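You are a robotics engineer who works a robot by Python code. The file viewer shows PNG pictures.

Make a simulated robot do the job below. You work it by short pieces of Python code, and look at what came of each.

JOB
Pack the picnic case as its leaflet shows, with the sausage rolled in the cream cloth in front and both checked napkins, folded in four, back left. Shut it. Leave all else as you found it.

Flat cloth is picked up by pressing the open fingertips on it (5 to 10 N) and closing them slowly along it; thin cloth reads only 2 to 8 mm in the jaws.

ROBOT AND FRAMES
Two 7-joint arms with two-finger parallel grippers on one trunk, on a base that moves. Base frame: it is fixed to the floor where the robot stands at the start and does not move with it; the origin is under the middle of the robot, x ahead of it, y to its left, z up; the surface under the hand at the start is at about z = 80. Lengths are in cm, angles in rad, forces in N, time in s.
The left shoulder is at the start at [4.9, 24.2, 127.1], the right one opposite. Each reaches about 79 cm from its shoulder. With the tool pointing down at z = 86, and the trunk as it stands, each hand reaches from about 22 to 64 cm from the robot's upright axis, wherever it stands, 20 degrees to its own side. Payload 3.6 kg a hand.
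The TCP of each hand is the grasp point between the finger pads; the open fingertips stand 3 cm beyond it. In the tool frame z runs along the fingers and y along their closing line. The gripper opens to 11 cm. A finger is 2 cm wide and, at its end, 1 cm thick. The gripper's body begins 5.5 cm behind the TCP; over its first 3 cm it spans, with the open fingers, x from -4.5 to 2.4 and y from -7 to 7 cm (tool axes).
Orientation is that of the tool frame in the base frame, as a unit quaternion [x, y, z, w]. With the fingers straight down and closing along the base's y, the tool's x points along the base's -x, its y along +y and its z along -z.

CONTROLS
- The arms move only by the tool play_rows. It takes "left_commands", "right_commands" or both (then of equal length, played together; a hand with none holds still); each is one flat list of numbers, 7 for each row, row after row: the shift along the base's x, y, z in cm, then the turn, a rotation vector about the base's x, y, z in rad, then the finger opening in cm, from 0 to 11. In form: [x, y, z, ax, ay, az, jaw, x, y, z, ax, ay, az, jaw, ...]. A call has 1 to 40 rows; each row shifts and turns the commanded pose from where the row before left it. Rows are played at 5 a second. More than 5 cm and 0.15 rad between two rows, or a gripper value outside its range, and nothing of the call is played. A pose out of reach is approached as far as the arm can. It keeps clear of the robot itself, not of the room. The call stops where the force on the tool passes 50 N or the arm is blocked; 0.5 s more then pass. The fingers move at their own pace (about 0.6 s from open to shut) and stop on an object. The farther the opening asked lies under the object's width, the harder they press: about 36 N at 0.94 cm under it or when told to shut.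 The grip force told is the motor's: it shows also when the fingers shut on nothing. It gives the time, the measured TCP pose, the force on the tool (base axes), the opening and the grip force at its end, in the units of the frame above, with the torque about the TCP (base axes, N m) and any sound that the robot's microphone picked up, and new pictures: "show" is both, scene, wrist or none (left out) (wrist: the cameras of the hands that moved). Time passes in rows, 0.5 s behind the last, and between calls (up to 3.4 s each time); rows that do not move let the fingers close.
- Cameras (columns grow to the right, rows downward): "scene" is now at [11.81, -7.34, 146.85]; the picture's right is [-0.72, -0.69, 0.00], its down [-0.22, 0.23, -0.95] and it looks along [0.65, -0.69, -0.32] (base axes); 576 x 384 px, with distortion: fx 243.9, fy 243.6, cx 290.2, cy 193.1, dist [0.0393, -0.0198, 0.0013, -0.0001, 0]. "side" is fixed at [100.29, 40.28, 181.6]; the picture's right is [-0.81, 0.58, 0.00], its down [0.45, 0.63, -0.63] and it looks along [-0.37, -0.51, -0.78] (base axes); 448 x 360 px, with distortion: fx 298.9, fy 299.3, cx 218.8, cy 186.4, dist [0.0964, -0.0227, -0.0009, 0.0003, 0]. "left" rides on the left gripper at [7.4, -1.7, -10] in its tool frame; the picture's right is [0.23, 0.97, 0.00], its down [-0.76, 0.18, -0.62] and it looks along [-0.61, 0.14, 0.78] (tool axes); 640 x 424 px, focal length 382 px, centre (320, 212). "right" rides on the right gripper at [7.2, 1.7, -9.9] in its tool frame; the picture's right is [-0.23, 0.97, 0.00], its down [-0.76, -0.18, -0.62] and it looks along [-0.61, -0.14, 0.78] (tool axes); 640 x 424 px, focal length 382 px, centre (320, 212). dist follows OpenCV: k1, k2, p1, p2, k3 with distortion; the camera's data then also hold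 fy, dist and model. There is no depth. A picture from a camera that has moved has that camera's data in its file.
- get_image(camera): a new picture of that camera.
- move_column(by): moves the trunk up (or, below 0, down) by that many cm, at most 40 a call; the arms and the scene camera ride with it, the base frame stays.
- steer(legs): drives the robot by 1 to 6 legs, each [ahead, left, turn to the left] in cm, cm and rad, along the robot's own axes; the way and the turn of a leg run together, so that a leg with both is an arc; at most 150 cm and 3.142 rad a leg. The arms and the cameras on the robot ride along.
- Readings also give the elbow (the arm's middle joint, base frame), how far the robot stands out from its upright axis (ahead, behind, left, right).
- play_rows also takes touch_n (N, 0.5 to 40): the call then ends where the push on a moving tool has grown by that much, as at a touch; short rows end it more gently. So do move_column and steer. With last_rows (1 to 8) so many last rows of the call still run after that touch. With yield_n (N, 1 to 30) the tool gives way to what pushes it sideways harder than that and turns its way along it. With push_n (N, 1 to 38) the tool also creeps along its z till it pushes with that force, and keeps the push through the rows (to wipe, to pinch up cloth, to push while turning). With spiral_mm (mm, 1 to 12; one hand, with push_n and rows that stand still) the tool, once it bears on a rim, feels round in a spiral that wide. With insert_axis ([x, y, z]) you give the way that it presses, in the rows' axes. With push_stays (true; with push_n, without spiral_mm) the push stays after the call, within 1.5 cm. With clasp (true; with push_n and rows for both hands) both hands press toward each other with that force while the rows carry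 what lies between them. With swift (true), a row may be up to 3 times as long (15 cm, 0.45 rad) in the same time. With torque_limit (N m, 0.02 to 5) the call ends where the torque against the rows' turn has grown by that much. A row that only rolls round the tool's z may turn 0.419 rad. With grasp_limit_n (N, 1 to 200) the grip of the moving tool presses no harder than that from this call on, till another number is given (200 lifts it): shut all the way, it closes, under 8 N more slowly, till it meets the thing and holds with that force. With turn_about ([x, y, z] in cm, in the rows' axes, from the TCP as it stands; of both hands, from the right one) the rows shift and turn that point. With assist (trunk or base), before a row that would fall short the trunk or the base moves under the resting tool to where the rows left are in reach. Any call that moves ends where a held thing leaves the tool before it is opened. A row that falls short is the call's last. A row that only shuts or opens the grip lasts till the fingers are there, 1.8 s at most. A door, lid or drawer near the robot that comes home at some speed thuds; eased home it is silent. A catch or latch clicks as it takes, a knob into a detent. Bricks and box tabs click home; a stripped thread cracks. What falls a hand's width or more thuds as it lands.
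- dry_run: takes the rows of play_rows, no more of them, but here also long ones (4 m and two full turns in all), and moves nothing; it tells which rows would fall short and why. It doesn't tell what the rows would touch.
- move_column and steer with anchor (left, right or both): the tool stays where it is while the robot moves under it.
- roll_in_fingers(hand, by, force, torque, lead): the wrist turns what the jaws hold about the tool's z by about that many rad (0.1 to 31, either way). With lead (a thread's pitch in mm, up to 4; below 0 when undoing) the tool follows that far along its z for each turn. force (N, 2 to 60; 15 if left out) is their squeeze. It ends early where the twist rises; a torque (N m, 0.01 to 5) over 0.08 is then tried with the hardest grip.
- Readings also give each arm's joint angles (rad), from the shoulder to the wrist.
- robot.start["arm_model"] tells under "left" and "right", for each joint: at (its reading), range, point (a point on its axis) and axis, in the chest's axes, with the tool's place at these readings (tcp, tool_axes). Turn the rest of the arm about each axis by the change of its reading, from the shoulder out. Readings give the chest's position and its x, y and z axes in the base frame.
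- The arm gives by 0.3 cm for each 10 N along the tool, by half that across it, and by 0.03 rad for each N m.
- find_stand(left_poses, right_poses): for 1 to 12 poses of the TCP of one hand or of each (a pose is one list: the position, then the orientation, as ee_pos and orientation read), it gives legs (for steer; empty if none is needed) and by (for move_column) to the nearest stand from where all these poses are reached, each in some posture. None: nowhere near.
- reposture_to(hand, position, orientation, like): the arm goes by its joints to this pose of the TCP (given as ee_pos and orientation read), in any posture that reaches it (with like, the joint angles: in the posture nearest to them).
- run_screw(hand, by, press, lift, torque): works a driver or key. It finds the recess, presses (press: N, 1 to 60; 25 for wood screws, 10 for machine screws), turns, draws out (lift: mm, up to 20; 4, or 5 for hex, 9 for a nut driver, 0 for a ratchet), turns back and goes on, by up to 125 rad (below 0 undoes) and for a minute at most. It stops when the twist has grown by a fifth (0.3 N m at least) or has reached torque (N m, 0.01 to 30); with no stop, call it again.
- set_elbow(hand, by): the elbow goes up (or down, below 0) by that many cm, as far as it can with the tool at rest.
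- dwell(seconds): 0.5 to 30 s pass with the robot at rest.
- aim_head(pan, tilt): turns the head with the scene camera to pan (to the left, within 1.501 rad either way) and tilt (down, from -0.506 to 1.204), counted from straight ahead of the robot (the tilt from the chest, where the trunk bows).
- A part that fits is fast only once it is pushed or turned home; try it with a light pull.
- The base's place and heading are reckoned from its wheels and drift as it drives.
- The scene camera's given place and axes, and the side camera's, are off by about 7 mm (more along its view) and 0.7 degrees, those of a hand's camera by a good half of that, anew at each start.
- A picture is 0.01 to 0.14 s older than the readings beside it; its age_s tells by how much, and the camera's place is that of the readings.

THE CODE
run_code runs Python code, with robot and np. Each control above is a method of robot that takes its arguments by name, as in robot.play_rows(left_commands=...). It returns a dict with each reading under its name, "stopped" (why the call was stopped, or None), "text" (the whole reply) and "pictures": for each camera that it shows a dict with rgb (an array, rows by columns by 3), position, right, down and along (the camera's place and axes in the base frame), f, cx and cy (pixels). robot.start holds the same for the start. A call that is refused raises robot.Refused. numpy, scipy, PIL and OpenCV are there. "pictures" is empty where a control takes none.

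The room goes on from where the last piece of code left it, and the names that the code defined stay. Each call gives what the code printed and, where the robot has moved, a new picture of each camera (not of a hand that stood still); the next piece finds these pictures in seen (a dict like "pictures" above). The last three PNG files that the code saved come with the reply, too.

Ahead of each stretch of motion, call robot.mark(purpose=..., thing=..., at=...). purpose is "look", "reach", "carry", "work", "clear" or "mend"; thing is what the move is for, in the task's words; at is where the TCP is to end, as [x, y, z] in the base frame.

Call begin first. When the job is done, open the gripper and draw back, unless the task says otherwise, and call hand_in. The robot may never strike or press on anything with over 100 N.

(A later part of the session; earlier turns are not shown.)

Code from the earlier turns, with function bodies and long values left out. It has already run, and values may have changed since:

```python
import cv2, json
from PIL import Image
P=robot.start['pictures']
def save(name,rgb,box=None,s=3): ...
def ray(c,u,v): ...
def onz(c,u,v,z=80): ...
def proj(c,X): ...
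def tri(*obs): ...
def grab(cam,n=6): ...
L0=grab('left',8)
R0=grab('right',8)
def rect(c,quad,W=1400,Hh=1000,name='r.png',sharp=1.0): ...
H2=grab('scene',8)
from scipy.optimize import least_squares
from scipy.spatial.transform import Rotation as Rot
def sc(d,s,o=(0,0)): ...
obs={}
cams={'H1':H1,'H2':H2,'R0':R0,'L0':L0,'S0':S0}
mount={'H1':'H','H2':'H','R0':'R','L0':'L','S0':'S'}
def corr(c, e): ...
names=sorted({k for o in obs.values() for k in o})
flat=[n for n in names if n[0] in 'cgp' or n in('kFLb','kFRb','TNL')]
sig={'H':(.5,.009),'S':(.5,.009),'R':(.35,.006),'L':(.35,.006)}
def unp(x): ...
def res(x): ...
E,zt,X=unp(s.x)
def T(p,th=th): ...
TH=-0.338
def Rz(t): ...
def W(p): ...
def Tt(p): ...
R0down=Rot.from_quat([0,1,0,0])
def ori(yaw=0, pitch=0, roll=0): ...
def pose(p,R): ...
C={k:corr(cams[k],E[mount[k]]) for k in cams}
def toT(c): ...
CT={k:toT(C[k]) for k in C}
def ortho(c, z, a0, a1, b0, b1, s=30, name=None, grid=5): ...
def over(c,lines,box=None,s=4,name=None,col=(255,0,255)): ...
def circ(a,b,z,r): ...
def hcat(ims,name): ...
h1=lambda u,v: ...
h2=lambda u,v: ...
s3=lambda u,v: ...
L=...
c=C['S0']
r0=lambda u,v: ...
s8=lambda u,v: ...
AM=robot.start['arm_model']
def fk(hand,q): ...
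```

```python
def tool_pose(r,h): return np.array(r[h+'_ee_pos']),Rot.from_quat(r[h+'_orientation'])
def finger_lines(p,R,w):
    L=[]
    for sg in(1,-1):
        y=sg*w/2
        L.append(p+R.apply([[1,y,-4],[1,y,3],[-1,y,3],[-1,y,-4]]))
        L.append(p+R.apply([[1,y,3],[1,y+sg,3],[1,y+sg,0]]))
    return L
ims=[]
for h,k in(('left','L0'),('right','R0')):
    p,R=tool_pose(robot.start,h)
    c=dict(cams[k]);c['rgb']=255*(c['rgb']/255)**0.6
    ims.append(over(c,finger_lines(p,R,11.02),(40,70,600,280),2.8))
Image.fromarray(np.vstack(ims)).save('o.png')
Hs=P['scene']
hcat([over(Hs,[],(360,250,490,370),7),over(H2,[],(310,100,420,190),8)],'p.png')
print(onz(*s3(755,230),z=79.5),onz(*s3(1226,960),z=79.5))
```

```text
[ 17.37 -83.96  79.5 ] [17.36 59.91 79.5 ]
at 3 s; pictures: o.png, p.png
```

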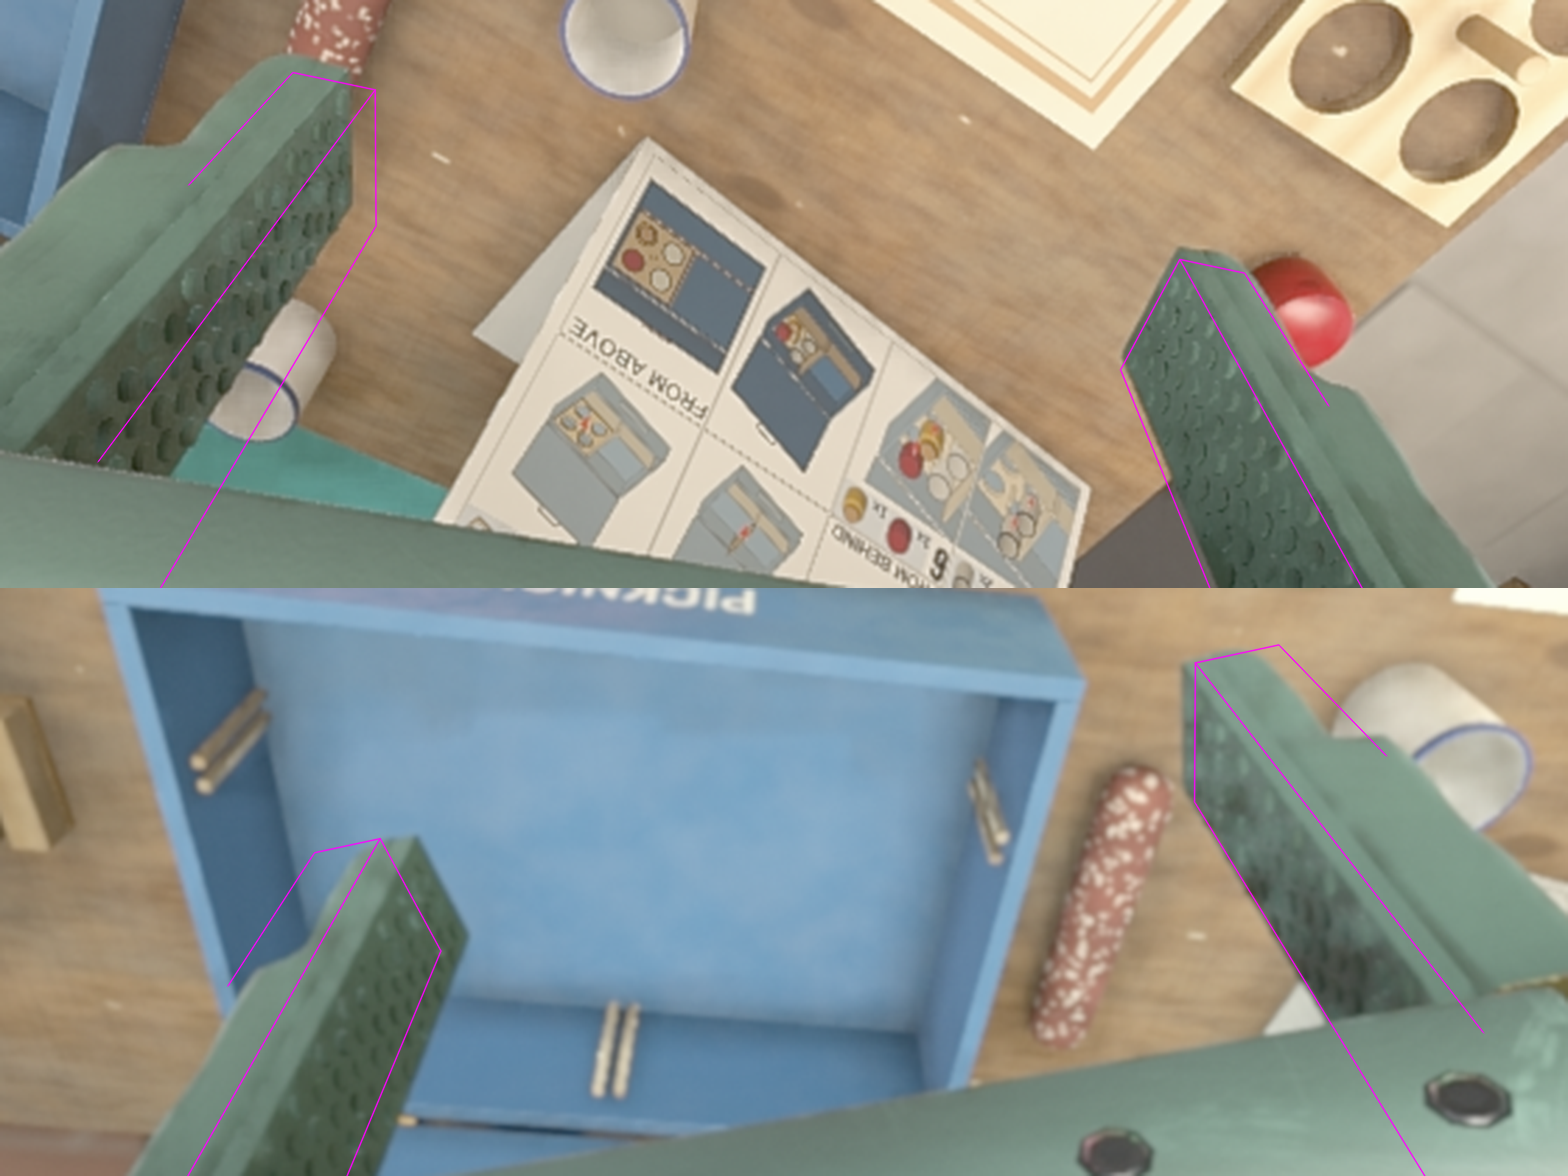

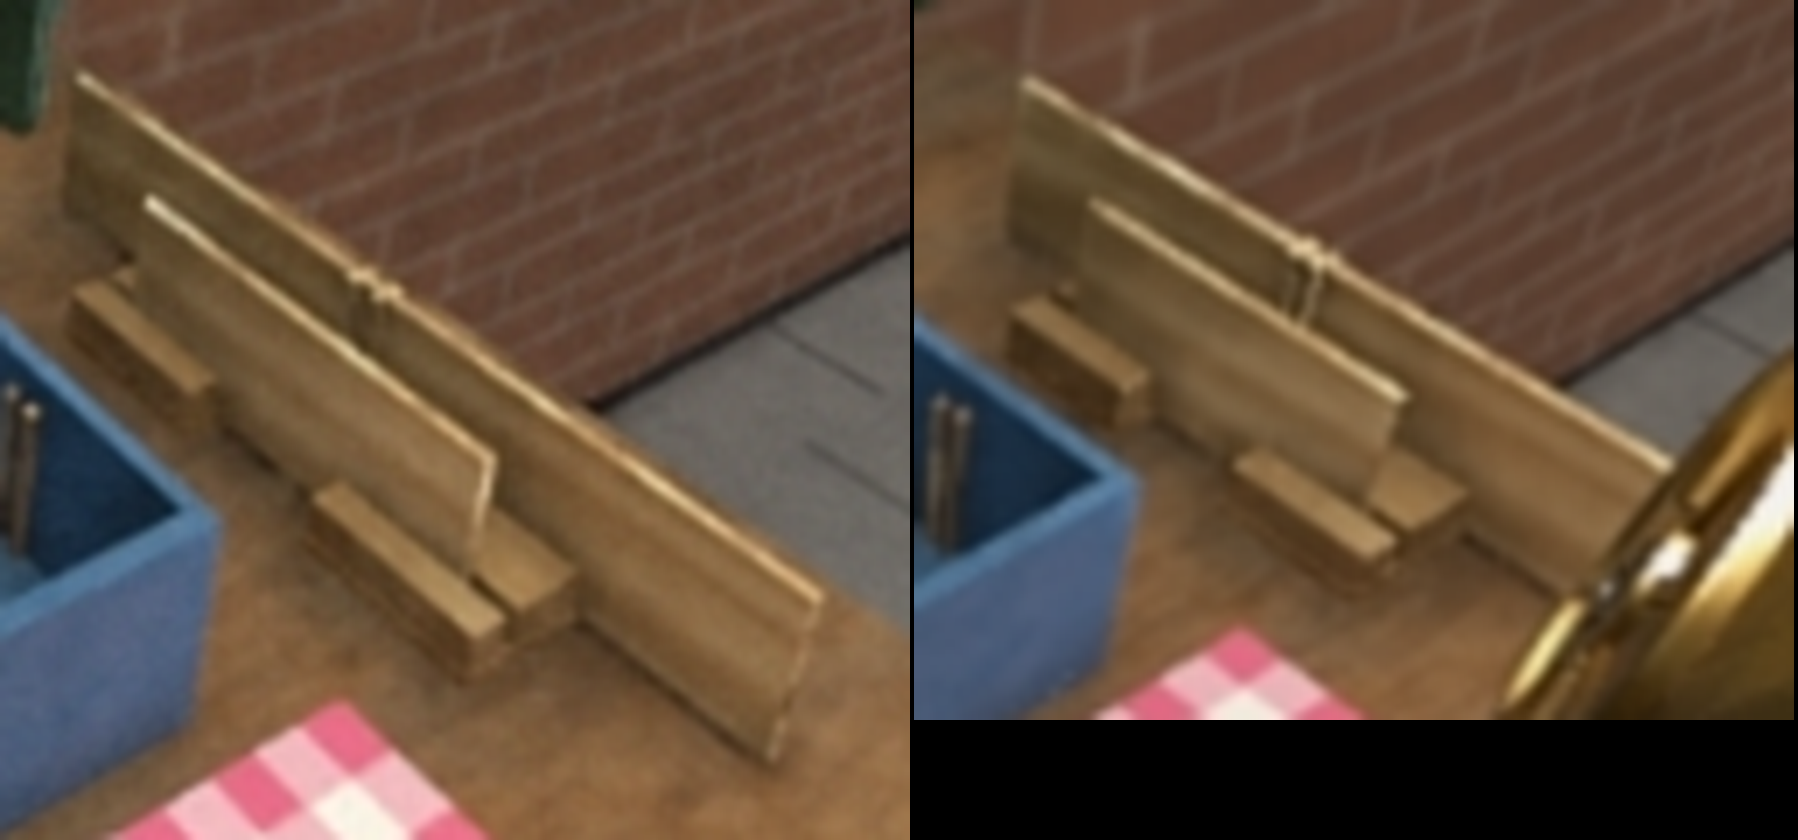

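```python
def gam(c,g=0.6):
    d=dict(c);d['rgb']=255*(np.clip(c['rgb'],0,255)/255.)**g;return d
def zoom(c,cen,half=20,s=10,lines=()):
    x0,y0=int(round(cen[0]))-half,int(round(cen[1]))-half
    im=over(c,lines,(x0,y0,x0+2*half,y0+2*half),s)
    for x in range(x0,x0+2*half):
        if x%10==0: cv2.line(im,((x-x0)*s,0),((x-x0)*s,8),(255,255,0),1);cv2.putText(im,str(x),((x-x0)*s+2,20),0,0.4,(255,255,0),1)
    for y in range(y0,y0+2*half):
        if y%10==0: cv2.line(im,(0,(y-y0)*s),(8,(y-y0)*s),(255,255,0),1);cv2.putText(im,str(y),(10,(y-y0)*s+4),0,0.4,(255,255,0),1)
    return im
a=np.hstack([zoom(gam(L0),(160,120),40,9),zoom(gam(L0),(460,180),40,9)]);b=np.hstack([zoom(gam(R0),(190,180),40,9),zoom(gam(R0),(470,120),40,9)])
Image.fromarray(np.vstack([a,b])).save('o.png')
```

```text
at 3 s; pictures: o.png
```

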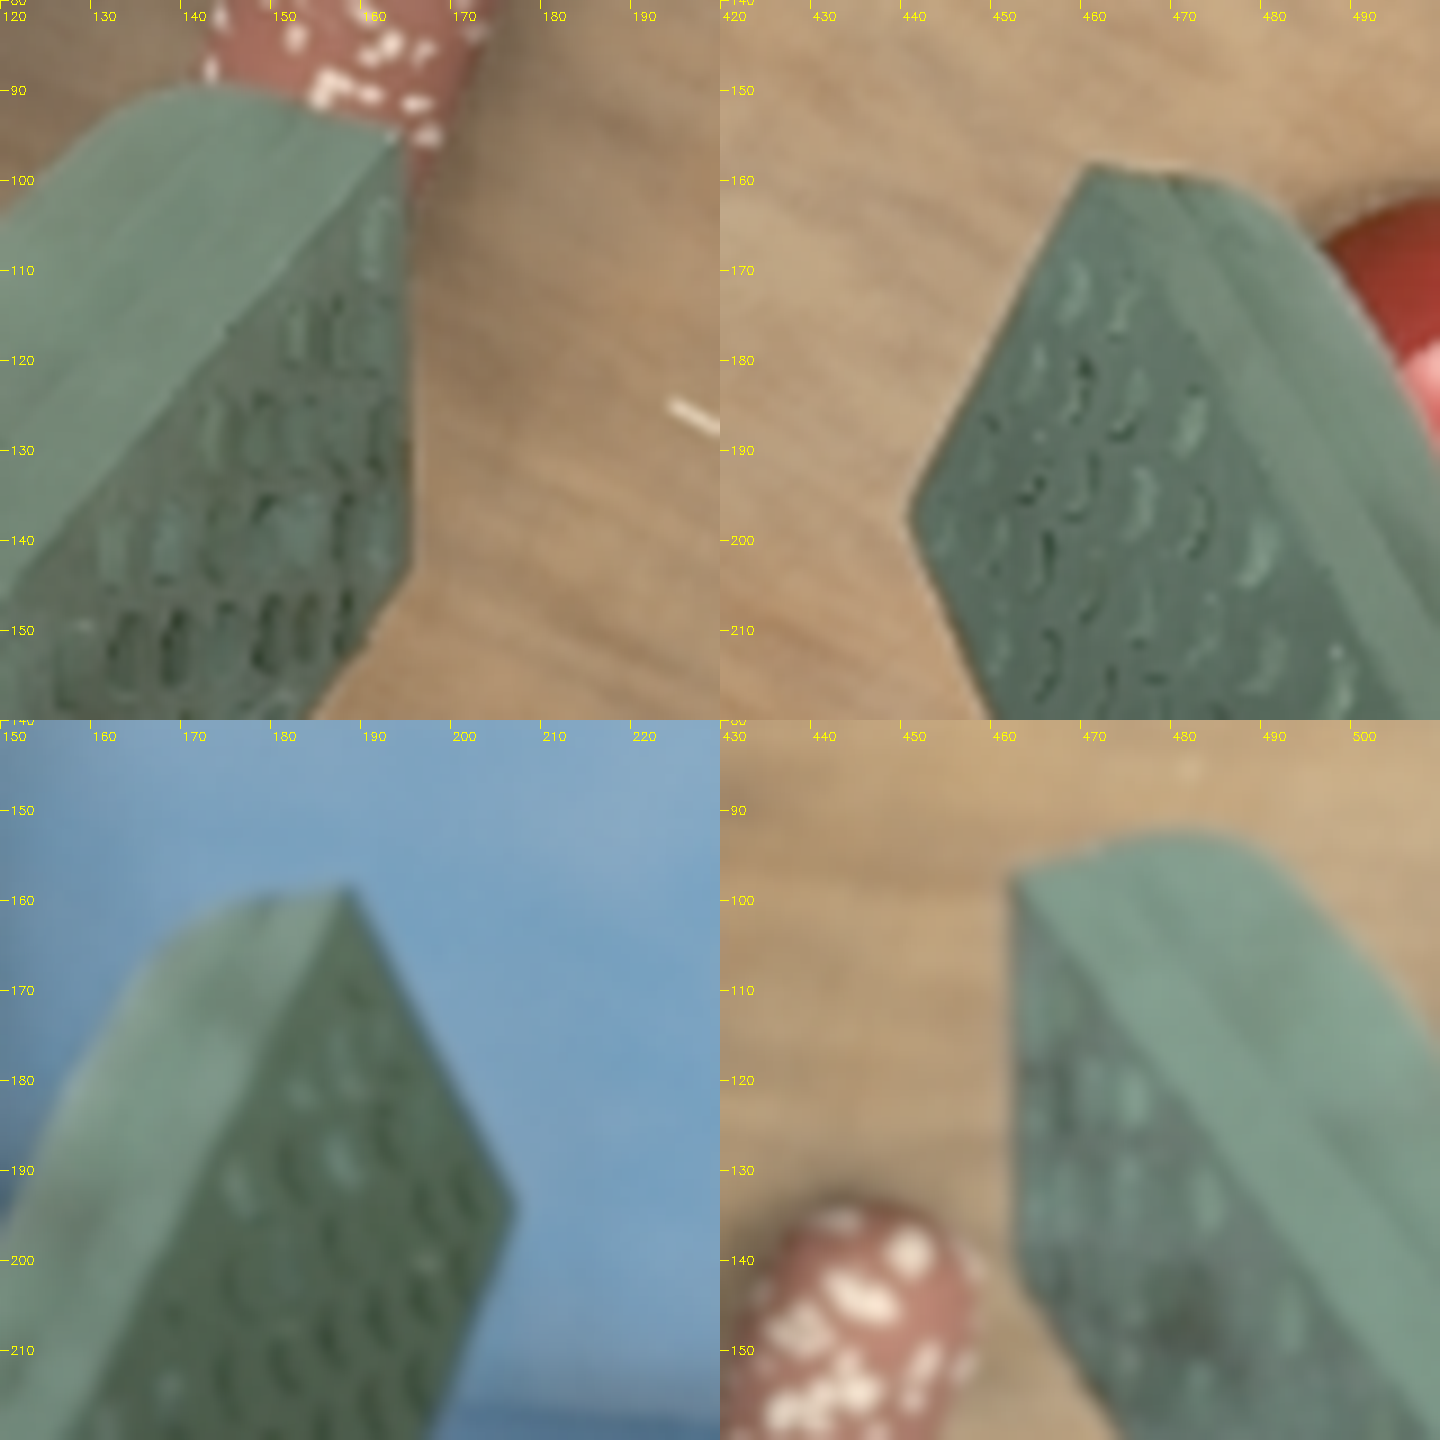

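```python
def tips(p,R,w): return {(sy,sx):p+R.apply([sx*1.0,sy*w/2,3.0]) for sy in(1,-1) for sx in(1,-1)}
pl,Rl=tool_pose(robot.start,'left');pr,Rr=tool_pose(robot.start,'right')
FL=finger_lines(pl,Rl,11.02);FR=finger_lines(pr,Rr,11.02)
row=[]
for c,F,p,R in((C['H1'],FL,pl,Rl),(C['H2'],FR,pr,Rr),(C['S0'],FL,pl,Rl),(C['S0'],FR,pr,Rr)):
    for sy in(1,-1):
        cen=proj(c,p+R.apply([0,sy*5.5,2.5]))[0]
        row.append(zoom(gam(c,.7),cen,16,12,F))
Image.fromarray(np.vstack([np.hstack(row[:4]),np.hstack(row[4:])])).save('o.png')
```

```text
at 3 s; pictures: o.png
```

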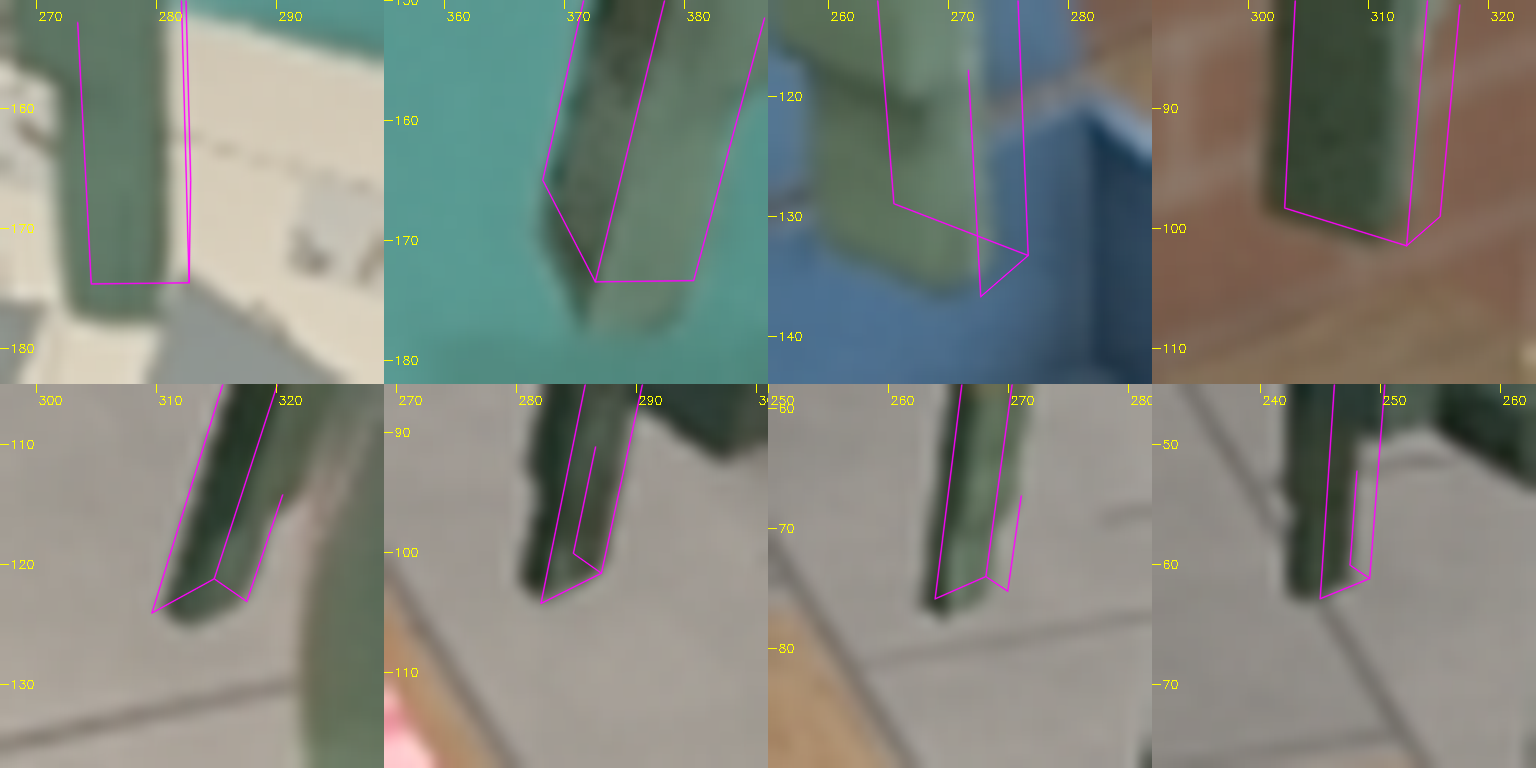

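```python
def camB(c):
    B=np.stack([c['right'],c['down'],c['along']],1);u,_,vt=np.linalg.svd(B);return u@vt
def setB(c,pos,B):
    d=dict(c);d['position']=pos;d['right'],d['down'],d['along']=B.T;return d
RT=Rz(-TH).as_matrix()
V={}   # views: cam(told, base frame), mount, stand, poses (told tool poses by hand with an id), obs
def addview(name,c,m,stand,poses,ob): V[name]=dict(c=c,m=m,stand=stand,poses=poses,obs=ob)
ps0={'left':('l0',pl,Rl,11.02),'right':('r0',pr,Rr,11.02)}
fo={'L0':{('left',-1,1):(165.0,94.4),('left',-1,-1):(166,143.2),('left',1,1):(460.6,157.8),('left',1,-1):(440.4,197.5)},
'R0':{('right',-1,1):(188.7,158.2),('right',-1,-1):(207.8,194.3),('right',1,1):(461.8,97.3),('right',1,-1):(462.6,142.6)},
'H1':{('left',1,1):(280.3,177.9),('left',-1,1):(371.6,178),('left',-1,-1):(367.6,169.8)},
'H2':{('right',1,1):(273.8,134),('right',-1,-1):(301.2,98.5),('right',-1,1):(310.8,102)},
'S0':{('left',1,-1):(310.3,123.8),('left',-1,1):(287,101.6),('right',1,-1):(262.6,76.3),('right',-1,1):(247.6,61.7)}}
for k in cams: addview(k,cams[k],mount[k],0,ps0,{**obs[k],**fo[k]})
V['R0']['obs'].update(sc({'gRf':(332,396),'gRb':(339,421),'gBr':(761,748),'gBl':(784,749),'gLf':(1194,478),'gLb':(1187,499)},3))
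V['H2']['obs'].update(sc({'gRf':(790,378),'gRb':(782,375),'gBr':(598,361),'gBl':(590,364),'cup1':(333,671),'cup2':(336,432)},2.5))
V['S0']['obs'].update(sc({'gRf':(616,468),'gRb':(594,469)},8,(120,50)))
V['S0']['obs'].update({'cup1':(734/3,607/3),'cup2':(465/3,609/3),'jar':(150,545/3),'apple':(309,961/3),'post':(270+386/4.5,1272/4.5)})
V['H1']['obs'].update(sc({'cup1':(314,826),'cup2':(729,210),'jar':(1048,270)},9,(290,180)));V['H1']['obs'].update({'apple':(442/2.5,636/2.5),'post':(348/2.5,763/2.5)})
V['L0']['obs'].update({'cup1':(263,82),'post':(440+884/6,571/6)})
LM={n:Tt(X[n]) for n in names}
LM.update({'gRf':[58.4,-51.8,88.3],'gRb':[59.7,-51.7,88.3],'gBr':[77.8,-33,88.4],'gBl':[77.7,-31.7,88.4],'gLf':[58.4,-13.2,88.3],'gLb':[59.7,-13.2,88.3],'cup1':[53.7,9,87.2],'cup2':[87,-.3,87],'jar':[87.5,-12,86.7],'apple':[48,53,83],'post':[30.7,47.7,87.7]})
LM={k:np.array(v,float) for k,v in LM.items()}
groups={'table':flat,'rim':['kFLt','kFRt','kBRt','kBLt'],'rod':['gRf','gRb','gBr','gBl','gLf','gLb'],'tray':['tFL','tFR','tNL','tNR'],'ld':['LDb','LDf'],'sd':['SDb','SDf'],'cups':['cup1','cup2']}
PAR={('E',m):np.zeros(6) for m in 'HSLR'};PAR[('fin',)]=np.array([1.,0.])
def drift(par,stand):
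    # told base frame -> table frame
    d=par.get(('D',stand),np.zeros(3)) if stand else np.zeros(3)
    R=Rz(d[2]).as_matrix();o=STAND.get(stand,np.zeros(3))
    return R@RT, o-R@o+np.array([d[0],d[1],0])
STAND={}
def truetool(par,v,h):
    i,p,R,w=v['poses'][h];dl=par.get(('T',i),np.zeros(6));A,t=drift(par,v['stand'])
    return A@p+t+dl[:3], Rot.from_rotvec(dl[3:]).as_matrix()@A@R.as_matrix(), w
def truecam(par,v):
    c=v['c'];B=camB(c);pos=np.asarray(c['position'],float);e=par[('E',v['m'])]
    pos=pos+B@e[:3];B=B@Rot.from_rotvec(e[3:]).as_matrix()
    if v['m']=='S': return setB(c,RT@pos,RT@B)
    if v['m']=='H':
        A,t=drift(par,v['stand']);return setB(c,A@pos+t,A@B)
    h='left' if v['m']=='L' else 'right';i,p,R,w=v['poses'][h];R=R.as_matrix();p2,R2,_=truetool(par,v,h)
    return setB(c,p2+R2@R.T@(pos-p),R2@R.T@B)
def fproj(c,Xs):
    Xp=np.atleast_2d(Xs)-c['position'];w=Xp@c['along'];x=Xp@c['right']/w;y=Xp@c['down']/w
    k1,k2,p1,p2,k3=c.get('dist',np.zeros(5));r2=x*x+y*y;rad=1+k1*r2+k2*r2*r2
    return np.stack([c['f']*(x*rad+2*p1*x*y+p2*(r2+2*x*x))+c['cx'],c.get('fy',c['f'])*(y*rad+p1*(r2+2*y*y)+2*p2*x*y)+c['cy']],1)
def vres(par,v):
    c=truecam(par,v);Xs=[]
    for n in v['obs']:
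        if isinstance(n,tuple):
            p,R,w=truetool(par,v,n[0]);f=par[('fin',)];Xs.append(p+R@[n[2]*f[0],n[1]*(w/2+f[1]),3.0])
        else: Xs.append(par[('X',n)])
    return fproj(c,np.array(Xs))-np.array(list(v['obs'].values()))
def BA(verbose=True):
    for v in V.values():
        if v['stand']: PAR.setdefault(('D',v['stand']),np.zeros(3))
        hs={n[0] for n in v['obs'] if isinstance(n,tuple)}|({'left'} if v['m']=='L' else {'right'} if v['m']=='R' else set())
        for h in hs: PAR.setdefault(('T',v['poses'][h][0]),np.zeros(6))
        for n in v['obs']:
            if not isinstance(n,tuple): PAR.setdefault(('X',n),LM[n].copy())
    for g,ns in groups.items(): PAR.setdefault(('Z',g),np.array([LM[ns[0]][2]]))
    keys=list(PAR);off=np.cumsum([0]+[len(PAR[k]) for k in keys])
    un=lambda x:{k:x[off[i]:off[i+1]] for i,k in enumerate(keys)}
    def f(x):
        par=un(x);r=[]
        for k in keys:
            a=par[k]
            if k[0]=='E': r+=[a[:3]/sig[k[1]][0],a[3:]/sig[k[1]][1]]
            elif k[0]=='T': r+=[a[:3]/.22,a[3:]/.005]
            elif k[0]=='D': r+=[a/[3,3,.05]]
            elif k[0]=='X': r+=[(a-LM[k[1]])/5]
            elif k[0]=='fin': r+=[(a-[1,0])/[.1,.06]]
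            elif k[0]=='Z': r+=[np.array([(par[('X',n)][2]-a[0])/.04 for n in groups[k[1]] if ('X',n) in par])]
        for v in V.values():
            if v['obs']:
                e=(vres(par,v)/.6).ravel();r.append(e/(1+(e/2)**2)**.25)
        return np.concatenate(r)
    s=least_squares(f,np.concatenate([PAR[k] for k in keys]),x_scale='jac',max_nfev=15)
    PAR.update(un(s.x))
    if verbose:
        print('cost',round(s.cost,1))
        for k in keys:
            if k[0] in'ET': print(k,PAR[k][:3],np.degrees(PAR[k][3:]))
            elif k[0]=='D': print(k,PAR[k][:2],np.degrees(PAR[k][2]).round(2))
            elif k[0]!='X': print(k,PAR[k])
        for nm,v in V.items():
            if v['obs']:
                e=vres(PAR,v);print(nm,'rms',np.sqrt((e**2).mean()).round(2),[(n,e[i].round(1).tolist()) for i,n in enumerate(v['obs']) if np.abs(e[i]).max()>1.5])
BA()
for k in PAR:
    if k[0]=='X': print(k[1],PAR[k],end='; ')
```

```text
cost 40.4
('E', 'H') [-0.02 -0.62  0.79] [0.09 0.2  0.11]
('E', 'S') [0.25 0.33 0.14] [-0.1  -0.49  0.06]
('E', 'L') [0.16 0.23 0.32] [ 0.19 -0.01 -0.05]
('E', 'R') [-0.08  0.24 -1.01] [-0.1  -0.35  0.21]
('fin',) [0.97 0.04]
('T', 'l0') [-0.38 -0.17 -0.06] [ 0.14  0.23 -0.29]
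('T', 'r0') [ 0.26 -0.04  0.07] [-0.17 -0.14 -0.01]
('Z', 'table') [79.82]
('Z', 'rim') [90.48]
('Z', 'rod') [88.83]
('Z', 'tray') [81.76]
('Z', 'ld') [89.69]
('Z', 'sd') [89.16]
('Z', 'cups') [87.48]
H1 rms 0.27 []
H2 rms 0.44 []
R0 rms 0.24 []
L0 rms 0.23 []
S0 rms 0.27 []
cFL [47.28 36.14 79.83]; cFR [47.26  9.2  79.81]; gFL [47.19  1.69 79.82]; gFR [ 47.13 -26.43  79.82]; pFL [ 47.16 -31.39  79.82]; kFLb [ 49.29 -12.02  79.83]; kFLt [ 49.32 -11.95  90.48]; tFL [39.   56.89 81.76]; tFR [40.02 39.27 81.75]; tNR [22.35 38.3  81.75]; tNL [21.54 55.99 81.76]; TNL [17.22 59.75 79.81]; lBR [60.94 13.42 80.46]; lTR [ 75.93  10.69 106.33]; lBL [67.91 54.7  80.2 ]; lTL [ 82.78  52.17 106.46]; lidTL [ 86.3  -12.21 120.07]; cup1 [53.64  8.88 87.48]; cup2 [86.75 -0.43 87.47]; jar [ 87.28 -12.11  87.14]; apple [48.08 53.02 83.19]; post [30.74 47.65 87.83]; pFR [ 47.09 -59.41  79.82]; kFRt [ 49.2  -52.92  90.48]; kFRb [ 49.19 -52.79  79.82]; kBRt [ 78.54 -52.72  90.48]; kBLt [ 79.46 -12.14  90.49]; LDb [ 75.32 -71.49  89.69]; SDb [ 65.82 -66.94  89.16]; SDf [ 47.2  -67.06  89.16]; gRf [ 58.07 -51.65  88.83]; gRb [ 59.31 -51.61  88.83]; gBr [ 77.65 -33.08  88.83]; gBl [ 77.61 -31.82  88.83]; gLf [ 58.21 -13.2   88.83]; gLb [ 59.35 -13.26  88.83]; cNR [20.02  9.35 79.82]; cNL [20.53 36.43 79.82]; gNR [ 19.01 -25.58  79.82]; gNL [19.39  1.58 79.82]; pNR [ 19.03 -59.17  79.82]; pNL [ 19.21 -31.25  79.82]; LDf [ 37.18 -70.9   89.69];
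at 3 s; pictures: none, as the robot has not moved
```

```python
from scipy.spatial.transform import Slerp
from scipy.ndimage import gaussian_filter1d
ZT=79.8
ST={'stand':0,'r':robot.start,'jaw':{'left':11.,'right':11.},'n':0}
def oT(yaw=0,pitch=0,roll=0,spin=0):  # degrees, table frame
    y,p,r,s=np.radians([yaw,pitch,roll,spin])
    return Rz(y)*Rot.from_rotvec([0,-p,0])*Rot.from_rotvec([r,0,0])*Rz(s)*R0down
def AT(): return drift(PAR,ST['stand'])
def cur(h,r=None):
    r=r or ST['r'];A,t=AT();p,R=tool_pose(r,h);return A@p+t,Rot.from_matrix(A)*R
def toB(p): A,t=AT();return [round(float(x),2) for x in A.T@(np.asarray(p,float)-t)]
def mark(purpose,thing,p): robot.mark(purpose=purpose,thing=thing,at=toB(p))
def dense(h,wps,v,w,rnd,start=None):
    p0,R0_=start or cur(h);ps=[p0];Rs=[R0_];js=[ST['jaw'][h]]
    for wp in wps:
        ps.append(np.array(wp[0],float) if wp[0] is not None else ps[-1]);Rs.append(wp[1] if len(wp)>1 and wp[1] is not None else Rs[-1]);js.append(wp[2] if len(wp)>2 and wp[2] is not None else js[-1])
    d=[max(np.linalg.norm(ps[i+1]-ps[i])/v,(Rs[i+1]*Rs[i].inv()).magnitude()/w,1e-3) for i in range(len(wps))]
    s=np.concatenate([[0],np.cumsum(d)]);u=np.linspace(0,s[-1],400)
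    Pp=np.stack([np.interp(u,s,np.array(ps)[:,k]) for k in range(3)],1);J=np.interp(u,s,js)
    Q=Slerp(s,Rot.concatenate(Rs))(u).as_quat()
    for i in range(1,len(Q)):
        if Q[i]@Q[i-1]<0: Q[i]*=-1
    if rnd>0 and len(wps)>1:
        sg=min(rnd/s[-1]*400,60)
        def sm(Y):
            Z=np.vstack([2*Y[0]-Y[:0:-1],Y,2*Y[-1]-Y[-2::-1]]);return gaussian_filter1d(Z,sg,axis=0)[399:799]
        Pp=sm(Pp);Q=sm(Q)
    return Pp,Q,J,s[-1]
def ease(N,ramp=3):
    i=np.arange(N)+.5;sp=np.minimum(1,np.minimum(i+.3,N-i+.3)/ramp);return np.cumsum(sp)/sp.sum()
def build(left=None,right=None,v=3.6,w=0.115,rnd=0.6,N=None,hold=0,ramp=3):
    D={h:dense(h,x,v,w,rnd) for h,x in(('left',left),('right',right)) if x}
    if N is None:
        L=max(d[3] for d in D.values());N=max(1,int(np.ceil(L)))
        while np.diff(np.r_[0,ease(N,ramp)]).max()*L>1.02: N+=1
    e=np.r_[0,ease(N,ramp)]*399;out={};A,t=AT();path={}
    for h,(Pp,Q,J,_) in D.items():
        g=np.arange(400);p=np.stack([np.interp(e,g,Pp[:,k]) for k in range(3)],1);q=Rot.from_quat(np.stack([np.interp(e,g,Q[:,k]) for k in range(4)],1));j=np.interp(e,g,J)
        rows=[np.r_[A.T@(p[i+1]-p[i]),A.T@(q[i+1]*q[i].inv()).as_rotvec(),np.clip(j[i+1],0,11)] for i in range(N)]
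        rows+=[np.r_[np.zeros(6),rows[-1][6]]]*hold
        out[h]=np.array(rows);path[h]=(p,q,j)
    ST['path']=path
    return out
def flat_(rows,a=0,b=None): return {h+'_commands':[round(float(x),5) for x in R_[a:b].ravel()] for h,R_ in rows.items()}
def dry(rows):
    n=len(next(iter(rows.values())))
    if n>40:
        rr={}
        for h,R_ in rows.items():
            k=int(np.ceil(n/40));o=[]
            for i in range(0,n,k):
                B=R_[i:i+k];rot=Rot.identity()
                for x in B: rot=Rot.from_rotvec(x[3:6])*rot
                o.append(np.r_[B[:,:3].sum(0),rot.as_rotvec(),B[-1,6]])
            rr[h]=np.array(o)
        rows=rr
    r=robot.dry_run(**flat_(rows));print('dry(%d):'%n,r['text'][:700])
def tell(r,hs=('left','right')):
    A,t=AT()
    for h in hs:
        p,R=cur(h,r);M=R.as_matrix()
        print(h,'p',p,'z',M[:,2].round(3),'yaw %.2f'%np.degrees(np.arctan2(-M[0,1],M[1,1])),'w',r[h+'_grip_width'],'gf',r[h+'_finger_force'],'F',A@np.array(r[h+'_ft_force']),'M',A@np.array(r[h+'_wrist_torque']),'q',np.round(r[h+'_joint angles'],2),'elb',A@np.array(r[h+'_elbow'])+t)
    known=('left_','right_','clock','trunk travel','robot x','stands out','chest','head pan')
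    ex=[l for l in r['text'].split('\n') if not l.startswith(known) or 'mean' in l]
    print('t',r['clock'],'chest',r['chest position'],'stopped:',r['stopped'],ex)
def play(rows,**kw):
    n=len(next(iter(rows.values())));k=int(np.ceil(n/40));m=int(np.ceil(n/k))
    for a in range(0,n,m):
        r=robot.play_rows(**flat_(rows,a,a+m),**kw);ST['r']=r
        for h in rows: ST['jaw'][h]=float(rows[h][min(a+m,n)-1,6])
        if r['stopped']: break
    tell(r,list(rows));return r
def go(left=None,right=None,v=3.6,w=0.115,rnd=0.6,N=None,hold=0,ramp=3,**kw): return play(build(left,right,v,w,rnd,N,hold,ramp),**kw)
def jaw(n=1,left=None,right=None,**kw):
    rows={h:np.array([[0,0,0,0,0,0,j]]*n,float) for h,j in(('left',left),('right',right)) if j is not None}
    return play(rows,**kw)
def view(cam,n=5,name=None):
    c=grab(cam,n);r=ST['r'];ST['n']+=1
    poses={h:(h[0]+'%d_%.1f'%(ST['stand'],r['clock']),*tool_pose(r,h),r[h+'_grip_width']) for h in('left','right')}
    v=dict(c=c,m={'scene':'H','side':'S','left':'L','right':'R'}[cam],stand=ST['stand'],poses=poses,obs={})
    if name: V[name]=v
    return v
def tc(v): return truecam(PAR,v)
def Lm(n): return PAR[('X',n)]
rows=build(left=[((33,38,106),oT(40),5),((30.74,47.65,95),oT(48.1),4)])
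dry(rows)
print(cur('left'),cur('right'))
```

```text
dry(17): every row is in reach
(array([ 40.41,   9.45, 129.82]), Rotation.from_matrix(array([[-0.94, -0.34,  0.  ],
                            [-0.34,  0.94, -0.01],
                            [ 0.  , -0.01, -1.  ]]))) (array([ 39.62, -25.84, 123.61]), Rotation.from_matrix(array([[-0.94, -0.34, -0.  ],
                            [-0.34,  0.94,  0.01],
                            [-0.  ,  0.01, -1.  ]])))
at 3 s; pictures: scene, side
```

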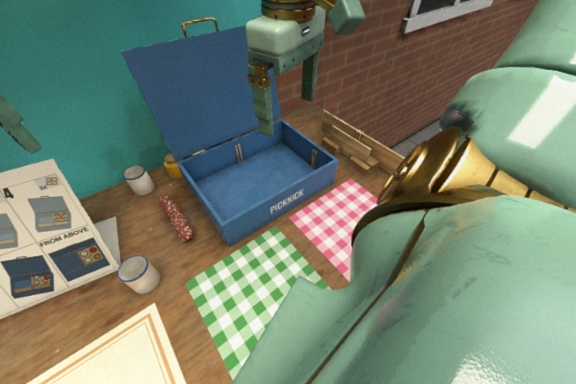

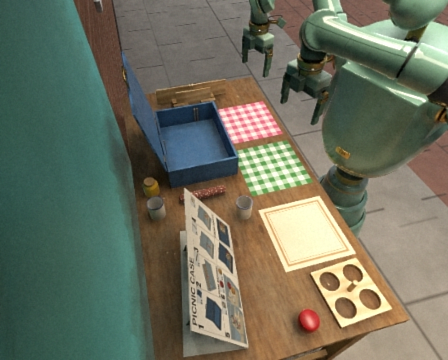

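```python
mark("reach","cup tray",(30.74,47.65,87))
r=robot.move_column(by=-7);ST['r']=r;tell(r);print(r['chest axes'],r['trunk travel left (down, up)'])
r=go(left=[((33,38,106),oT(40),6),((30.74,47.65,94),oT(48.1),4)],rnd=1.5)
v=view('left',name='L1');c=tc(v)
p=Lm('post')
over(gam(c,.8),[circ(p[0],p[1],p[2],.75),circ(p[0],p[1],81.76,.75),np.array([Lm(n) for n in('tFL','tFR','tNR','tNL','tFL')])],None,2.2,'o.png')
```

```text
left p [ 40.33   9.41 122.94] z [ 0.   -0.01 -1.  ] yaw 19.94 w 11.02 gf 0.1 F [ 0.13 -0.06  0.1 ] M [-0.01  0.02 -0.01] q [ 2.36  0.05 -1.69  1.4  -1.56  1.97 -2.46] elb [ 22.46  32.05 138.92]
right p [ 39.51 -25.83 116.69] z [ 0.    0.01 -1.  ] yaw 19.60 w 11.02 gf 0.1 F [-0.07  0.19 -0.2 ] M [-0.04 -0.01 -0.01] q [ 0.47  2.45 -0.21  2.29  2.79 -1.46  0.74] elb [ 16.4  -41.52 143.31]
t 4.7 chest [4.76, -0.03, 120.31] stopped: None []
[[0.9911, 0.0, -0.1328], [0.0, 1.0, 0.0001], [0.1328, -0.0001, 0.9911]] [-31.6, 44.7]
left p [30.76 47.66 93.92] z [-0. -0. -1.] yaw 47.74 w 4.1 gf 0.0 F [ 0.   0.  -0.1] M [0. 0. 0.] q [ 1.94  1.11 -2.1   1.88 -1.99  1.47 -2.33] elb [  4.59  55.66 122.39]
t 9.0 chest [4.84, -0.02, 120.27] stopped: None ["left joints allow a turn about the tool's z of: [0.698, -5.411]"]
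at 9 s; pictures: scene, right, left, side, o.png
```

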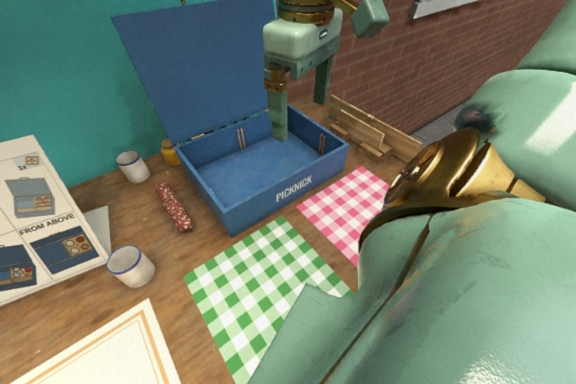

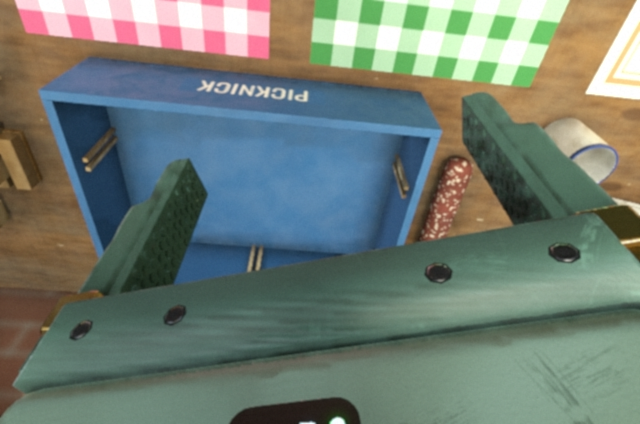

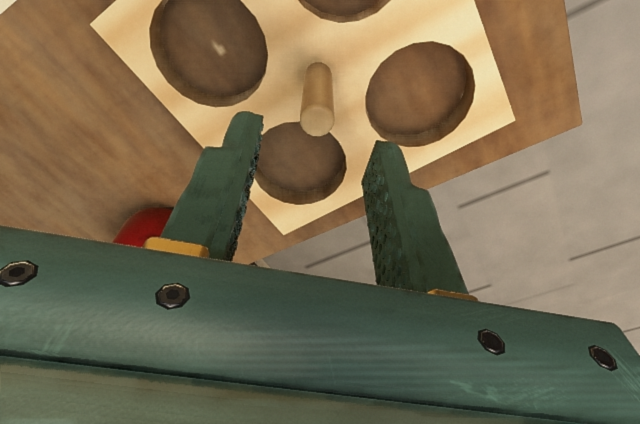

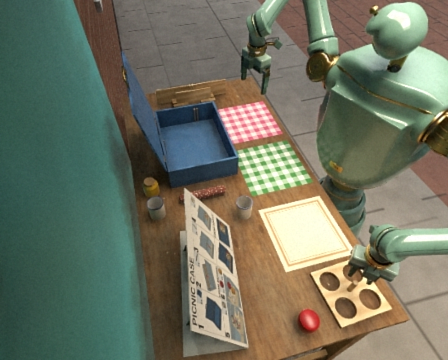

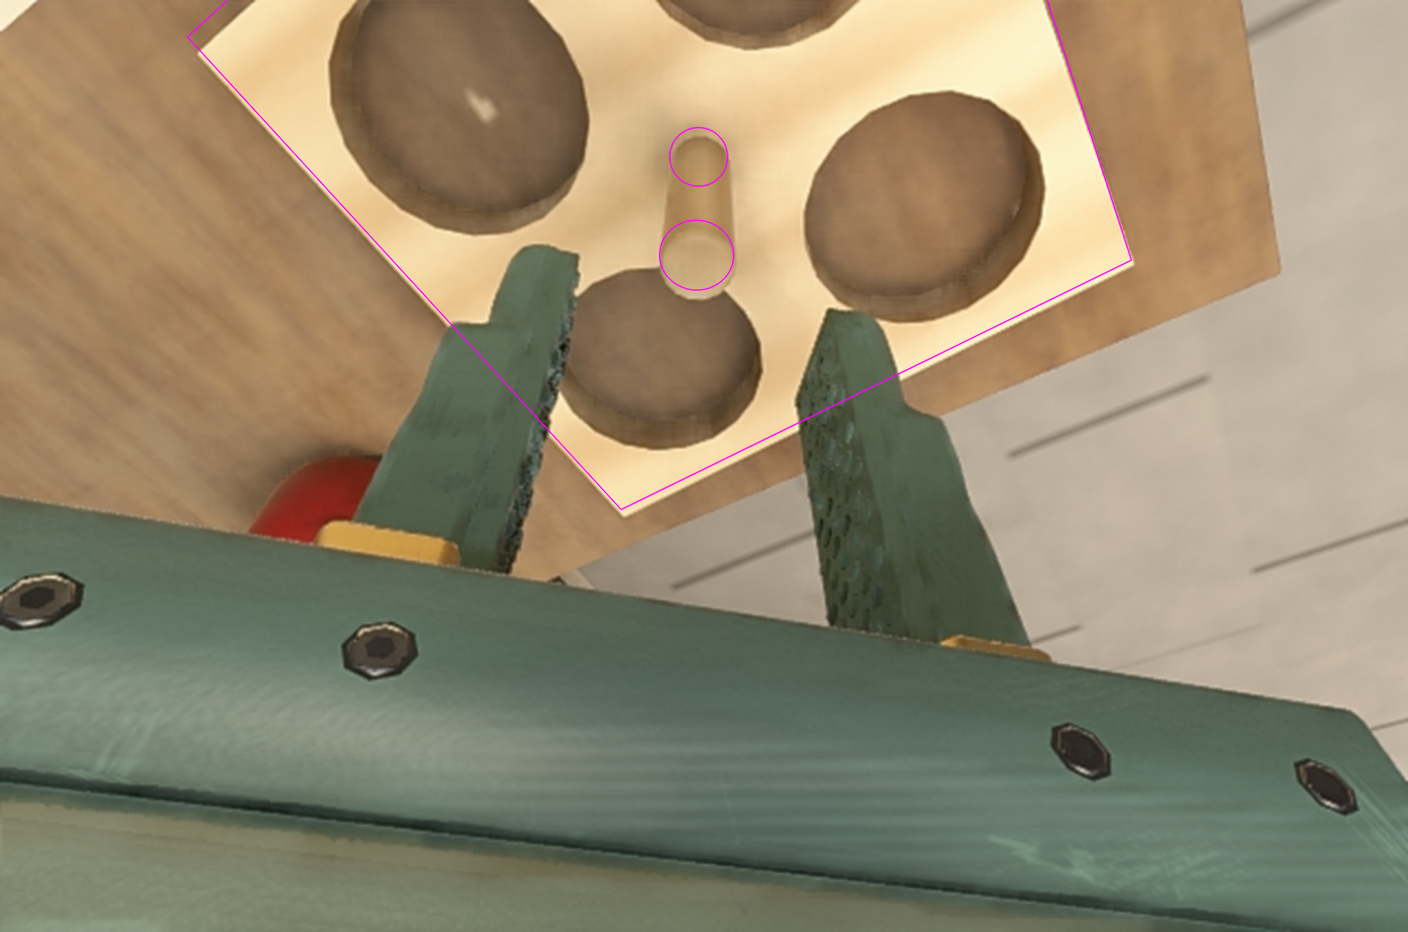

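```python
V['L1']['obs']=sc({'tFR':(198,53),'tFL':(625,517),'tNL':(1134,265),'post':(697,267),'TNL':(1281,271),('left',-1,1):(579,255),('left',1,1):(829,309),('left',1,-1):(796,403)},2.2)
BA()
def dlt(v,h): return PAR.get(('T',v['poses'][h][0]),np.zeros(6))
d=dlt(V['L1'],'left');print(d,Lm('post'))
ctr=np.mean([Lm(n) for n in('tFL','tFR','tNR','tNL')],0);e=Lm('tFL')-Lm('tFR')+Lm('tNL')-Lm('tNR');print(ctr,np.degrees(np.arctan2(-e[0],e[1])))
tg=(ctr+Lm('post'))/2-d[:3];tg[2]=86.6
print(tg)
```

```text
cost 45.7
('E', 'H') [-0.03 -0.63  0.71] [0.14 0.19 0.08]
('E', 'S') [ 0.24  0.43 -0.02] [-0.06 -0.52  0.02]
('E', 'L') [0.18 0.26 0.2 ] [ 0.23 -0.09 -0.05]
('E', 'R') [-0.08  0.26 -1.15] [-0.11 -0.35  0.21]
('fin',) [0.98 0.09]
('T', 'l0') [-0.32 -0.13 -0.05] [ 0.23  0.22 -0.26]
('T', 'r0') [ 0.35 -0.07  0.1 ] [-0.16 -0.15  0.03]
('Z', 'table') [79.86]
('Z', 'rim') [90.52]
('Z', 'rod') [88.86]
('Z', 'tray') [81.76]
('Z', 'ld') [89.75]
('Z', 'sd') [89.2]
('Z', 'cups') [87.5]
('T', 'l0_9.0') [-0.02 -0.1  -0.06] [-0.12 -0.03 -0.21]
H1 rms 0.24 []
H2 rms 0.44 []
R0 rms 0.23 []
L0 rms 0.27 []
S0 rms 0.3 []
L1 rms 0.32 []
[-0.02 -0.1  -0.06 -0.   -0.   -0.  ] [30.77 47.67 87.93]
[30.74 47.69 81.76] 2.9909383542127914
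[30.78 47.77 86.6 ]
at 9 s; pictures: none, as the robot has not moved
```

```python
mark("reach","cup tray",tg)
r=go(left=[(tg,oT(48.1),3.2)],v=2.5)
r=jaw(left=0)
TRAYG=(cur('left'),ctr.copy())
mark("carry","cup tray",(30,38,101))
r=go(left=[((30.78,47.77,92),None,0),((30,38,101),oT(35),0)],rnd=.8,hold=2)
```

```text
left p [30.76 47.84 86.54] z [-0.  0. -1.] yaw 48.33 w 3.31 gf 0.0 F [-0.19 -0.07  0.4 ] M [ 0.01 -0.02  0.  ] q [ 1.78  1.05 -2.14  1.79 -2.01  1.26 -2.23] elb [  6.63  55.32 119.59]
t 10.2 chest [4.87, 0.01, 120.18] stopped: None ["left joints allow a turn about the tool's z of: [0.873, -5.411]"]
left p [30.72 47.76 86.62] z [-0.  0. -1.] yaw 48.33 w 1.55 gf 35.9 F [-0.19 -0.07  0.  ] M [-0.04 -0.08  0.01] q [ 1.78  1.05 -2.14  1.8  -2.01  1.26 -2.22] elb [  6.54  55.29 119.69]
t 10.8 chest [4.89, -0.0, 120.18] stopped: None ['left_mean force: [0.0, -0.12, 0.31]', 'right_mean force: [0.17, 0.16, -0.07]', "left joints allow a turn about the tool's z of: [0.873, -5.411]"]
left p [ 30.08  38.   100.98] z [ 0.  0. -1.] yaw 34.99 w 1.55 gf 36.2 F [ 0.09  0.03 -2.  ] M [-0.01  0.02  0.  ] q [ 2.09  1.01 -2.03  2.14 -1.95  1.62 -2.28] elb [  6.98  54.63 125.89]
t 12.9 chest [4.89, 0.01, 120.18] stopped: None ['left_mean force: [0.04, -0.13, -1.84]', 'right_mean force: [0.16, 0.12, -0.04]', "left joints allow a turn about the tool's z of: [0.698, -5.934]"]
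at 13 s; pictures: scene, left, side
```

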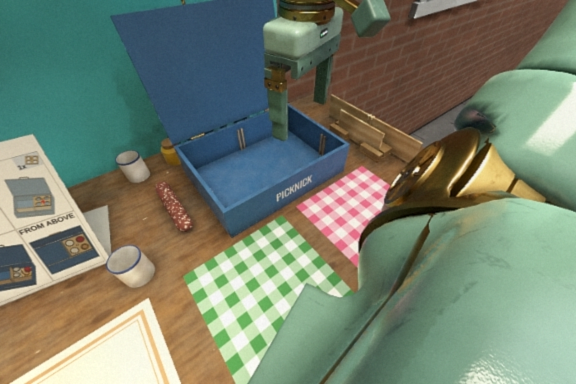

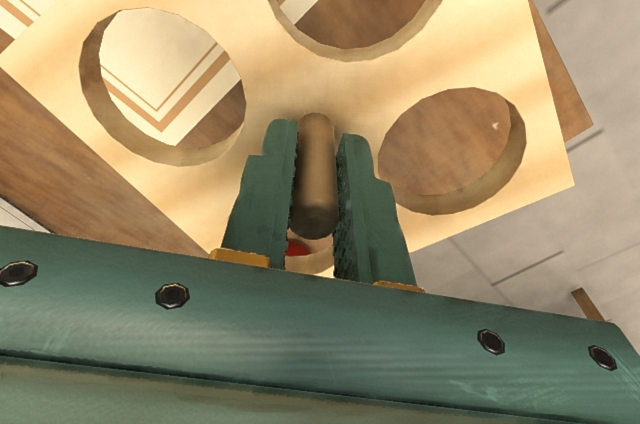

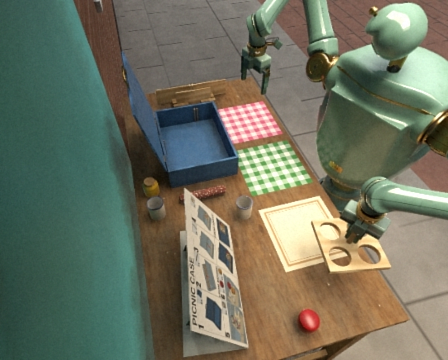

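```python
def basepose(r=None):
    r=r or ST['r'];A,t=AT();x,y,h=r['robot x, y, heading'];p=A@[x,y,0]+t;return p[0],p[1],np.degrees(h+np.arctan2(A[1,0],A[0,0]))
def leg_to(a,b,hd,fr=None):
    # one leg (an arc when it turns) from the present stand
    a0,b0,h0=fr or basepose();dth=np.radians(hd-h0);d=Rz(-np.radians(h0)).apply([a-a0,b-b0,0])[:2]
    if abs(dth)>1e-4:
        M=np.array([[np.sin(dth),-(1-np.cos(dth))],[1-np.cos(dth),np.sin(dth)]])/dth;d=np.linalg.solve(M,d)
    return [round(float(d[0]),2),round(float(d[1]),2),round(float(dth),4)]
def drive(legs,**kw):
    old=ST['stand'];A0,t0=AT()
    r=robot.steer(legs=legs,**kw);ST['r']=r
    s=old+1;ST['stand']=s
    x,y,_=r['robot x, y, heading'];o=RT@[x,y,0];STAND[s]=o
    dth=PAR.get(('D',old),np.zeros(3))[2];dd=A0@[x,y,0]+t0-o
    PAR[('D',s)]=np.array([dd[0],dd[1],dth])
    tell(r);print('base',np.round(basepose(),2),r['stands out']);return r
def look(pan,tilt):
    r=robot.aim_head(pan=pan,tilt=tilt);ST['r']=r;return r
print(basepose())
lg=leg_to(3.5,-29,basepose()[2]);print(lg)
mark("reach","long divider",(54,-71.2,89))
r=drive([lg])
look(-0.55,0.68)
v=view('scene',6,'H3');c=tc(v)
over(c,[[Lm(n)] for n in LM if ('X',n) in PAR and n[0] in 'cgpkLSj'],None,2.6,'o.png')
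```

```text
(np.float64(-0.10583149281428551), np.float64(0.08999830625461698), np.float64(19.308677695908745))
[-6.22, -28.65, 0.0]
left p [ 34.16   8.15 100.97] z [ 0.  0. -1.] yaw 34.88 w 1.55 gf 36.0 F [ 0.26 -0.12 -1.9 ] M [0.01 0.04 0.01] q [ 2.09  1.01 -2.03  2.13 -1.95  1.62 -2.28] elb [ 11.12  24.79 125.91]
right p [ 43.6  -55.71 116.59] z [-0.    0.01 -1.  ] yaw 19.48 w 11.02 gf 0.0 F [ 0.19  0.07 -0.1 ] M [-0.02  0.02  0.01] q [ 0.47  2.45 -0.21  2.29  2.8  -1.46  0.74] elb [ 20.29 -71.31 143.2 ]
t 15.8 chest [-1.23, -29.46, 120.17] stopped: None []
base [  3.79 -29.93  19.42] [46.0, 30.0, 56.0, 52.0]
at 17 s; pictures: scene, right, left, side, o.png
```

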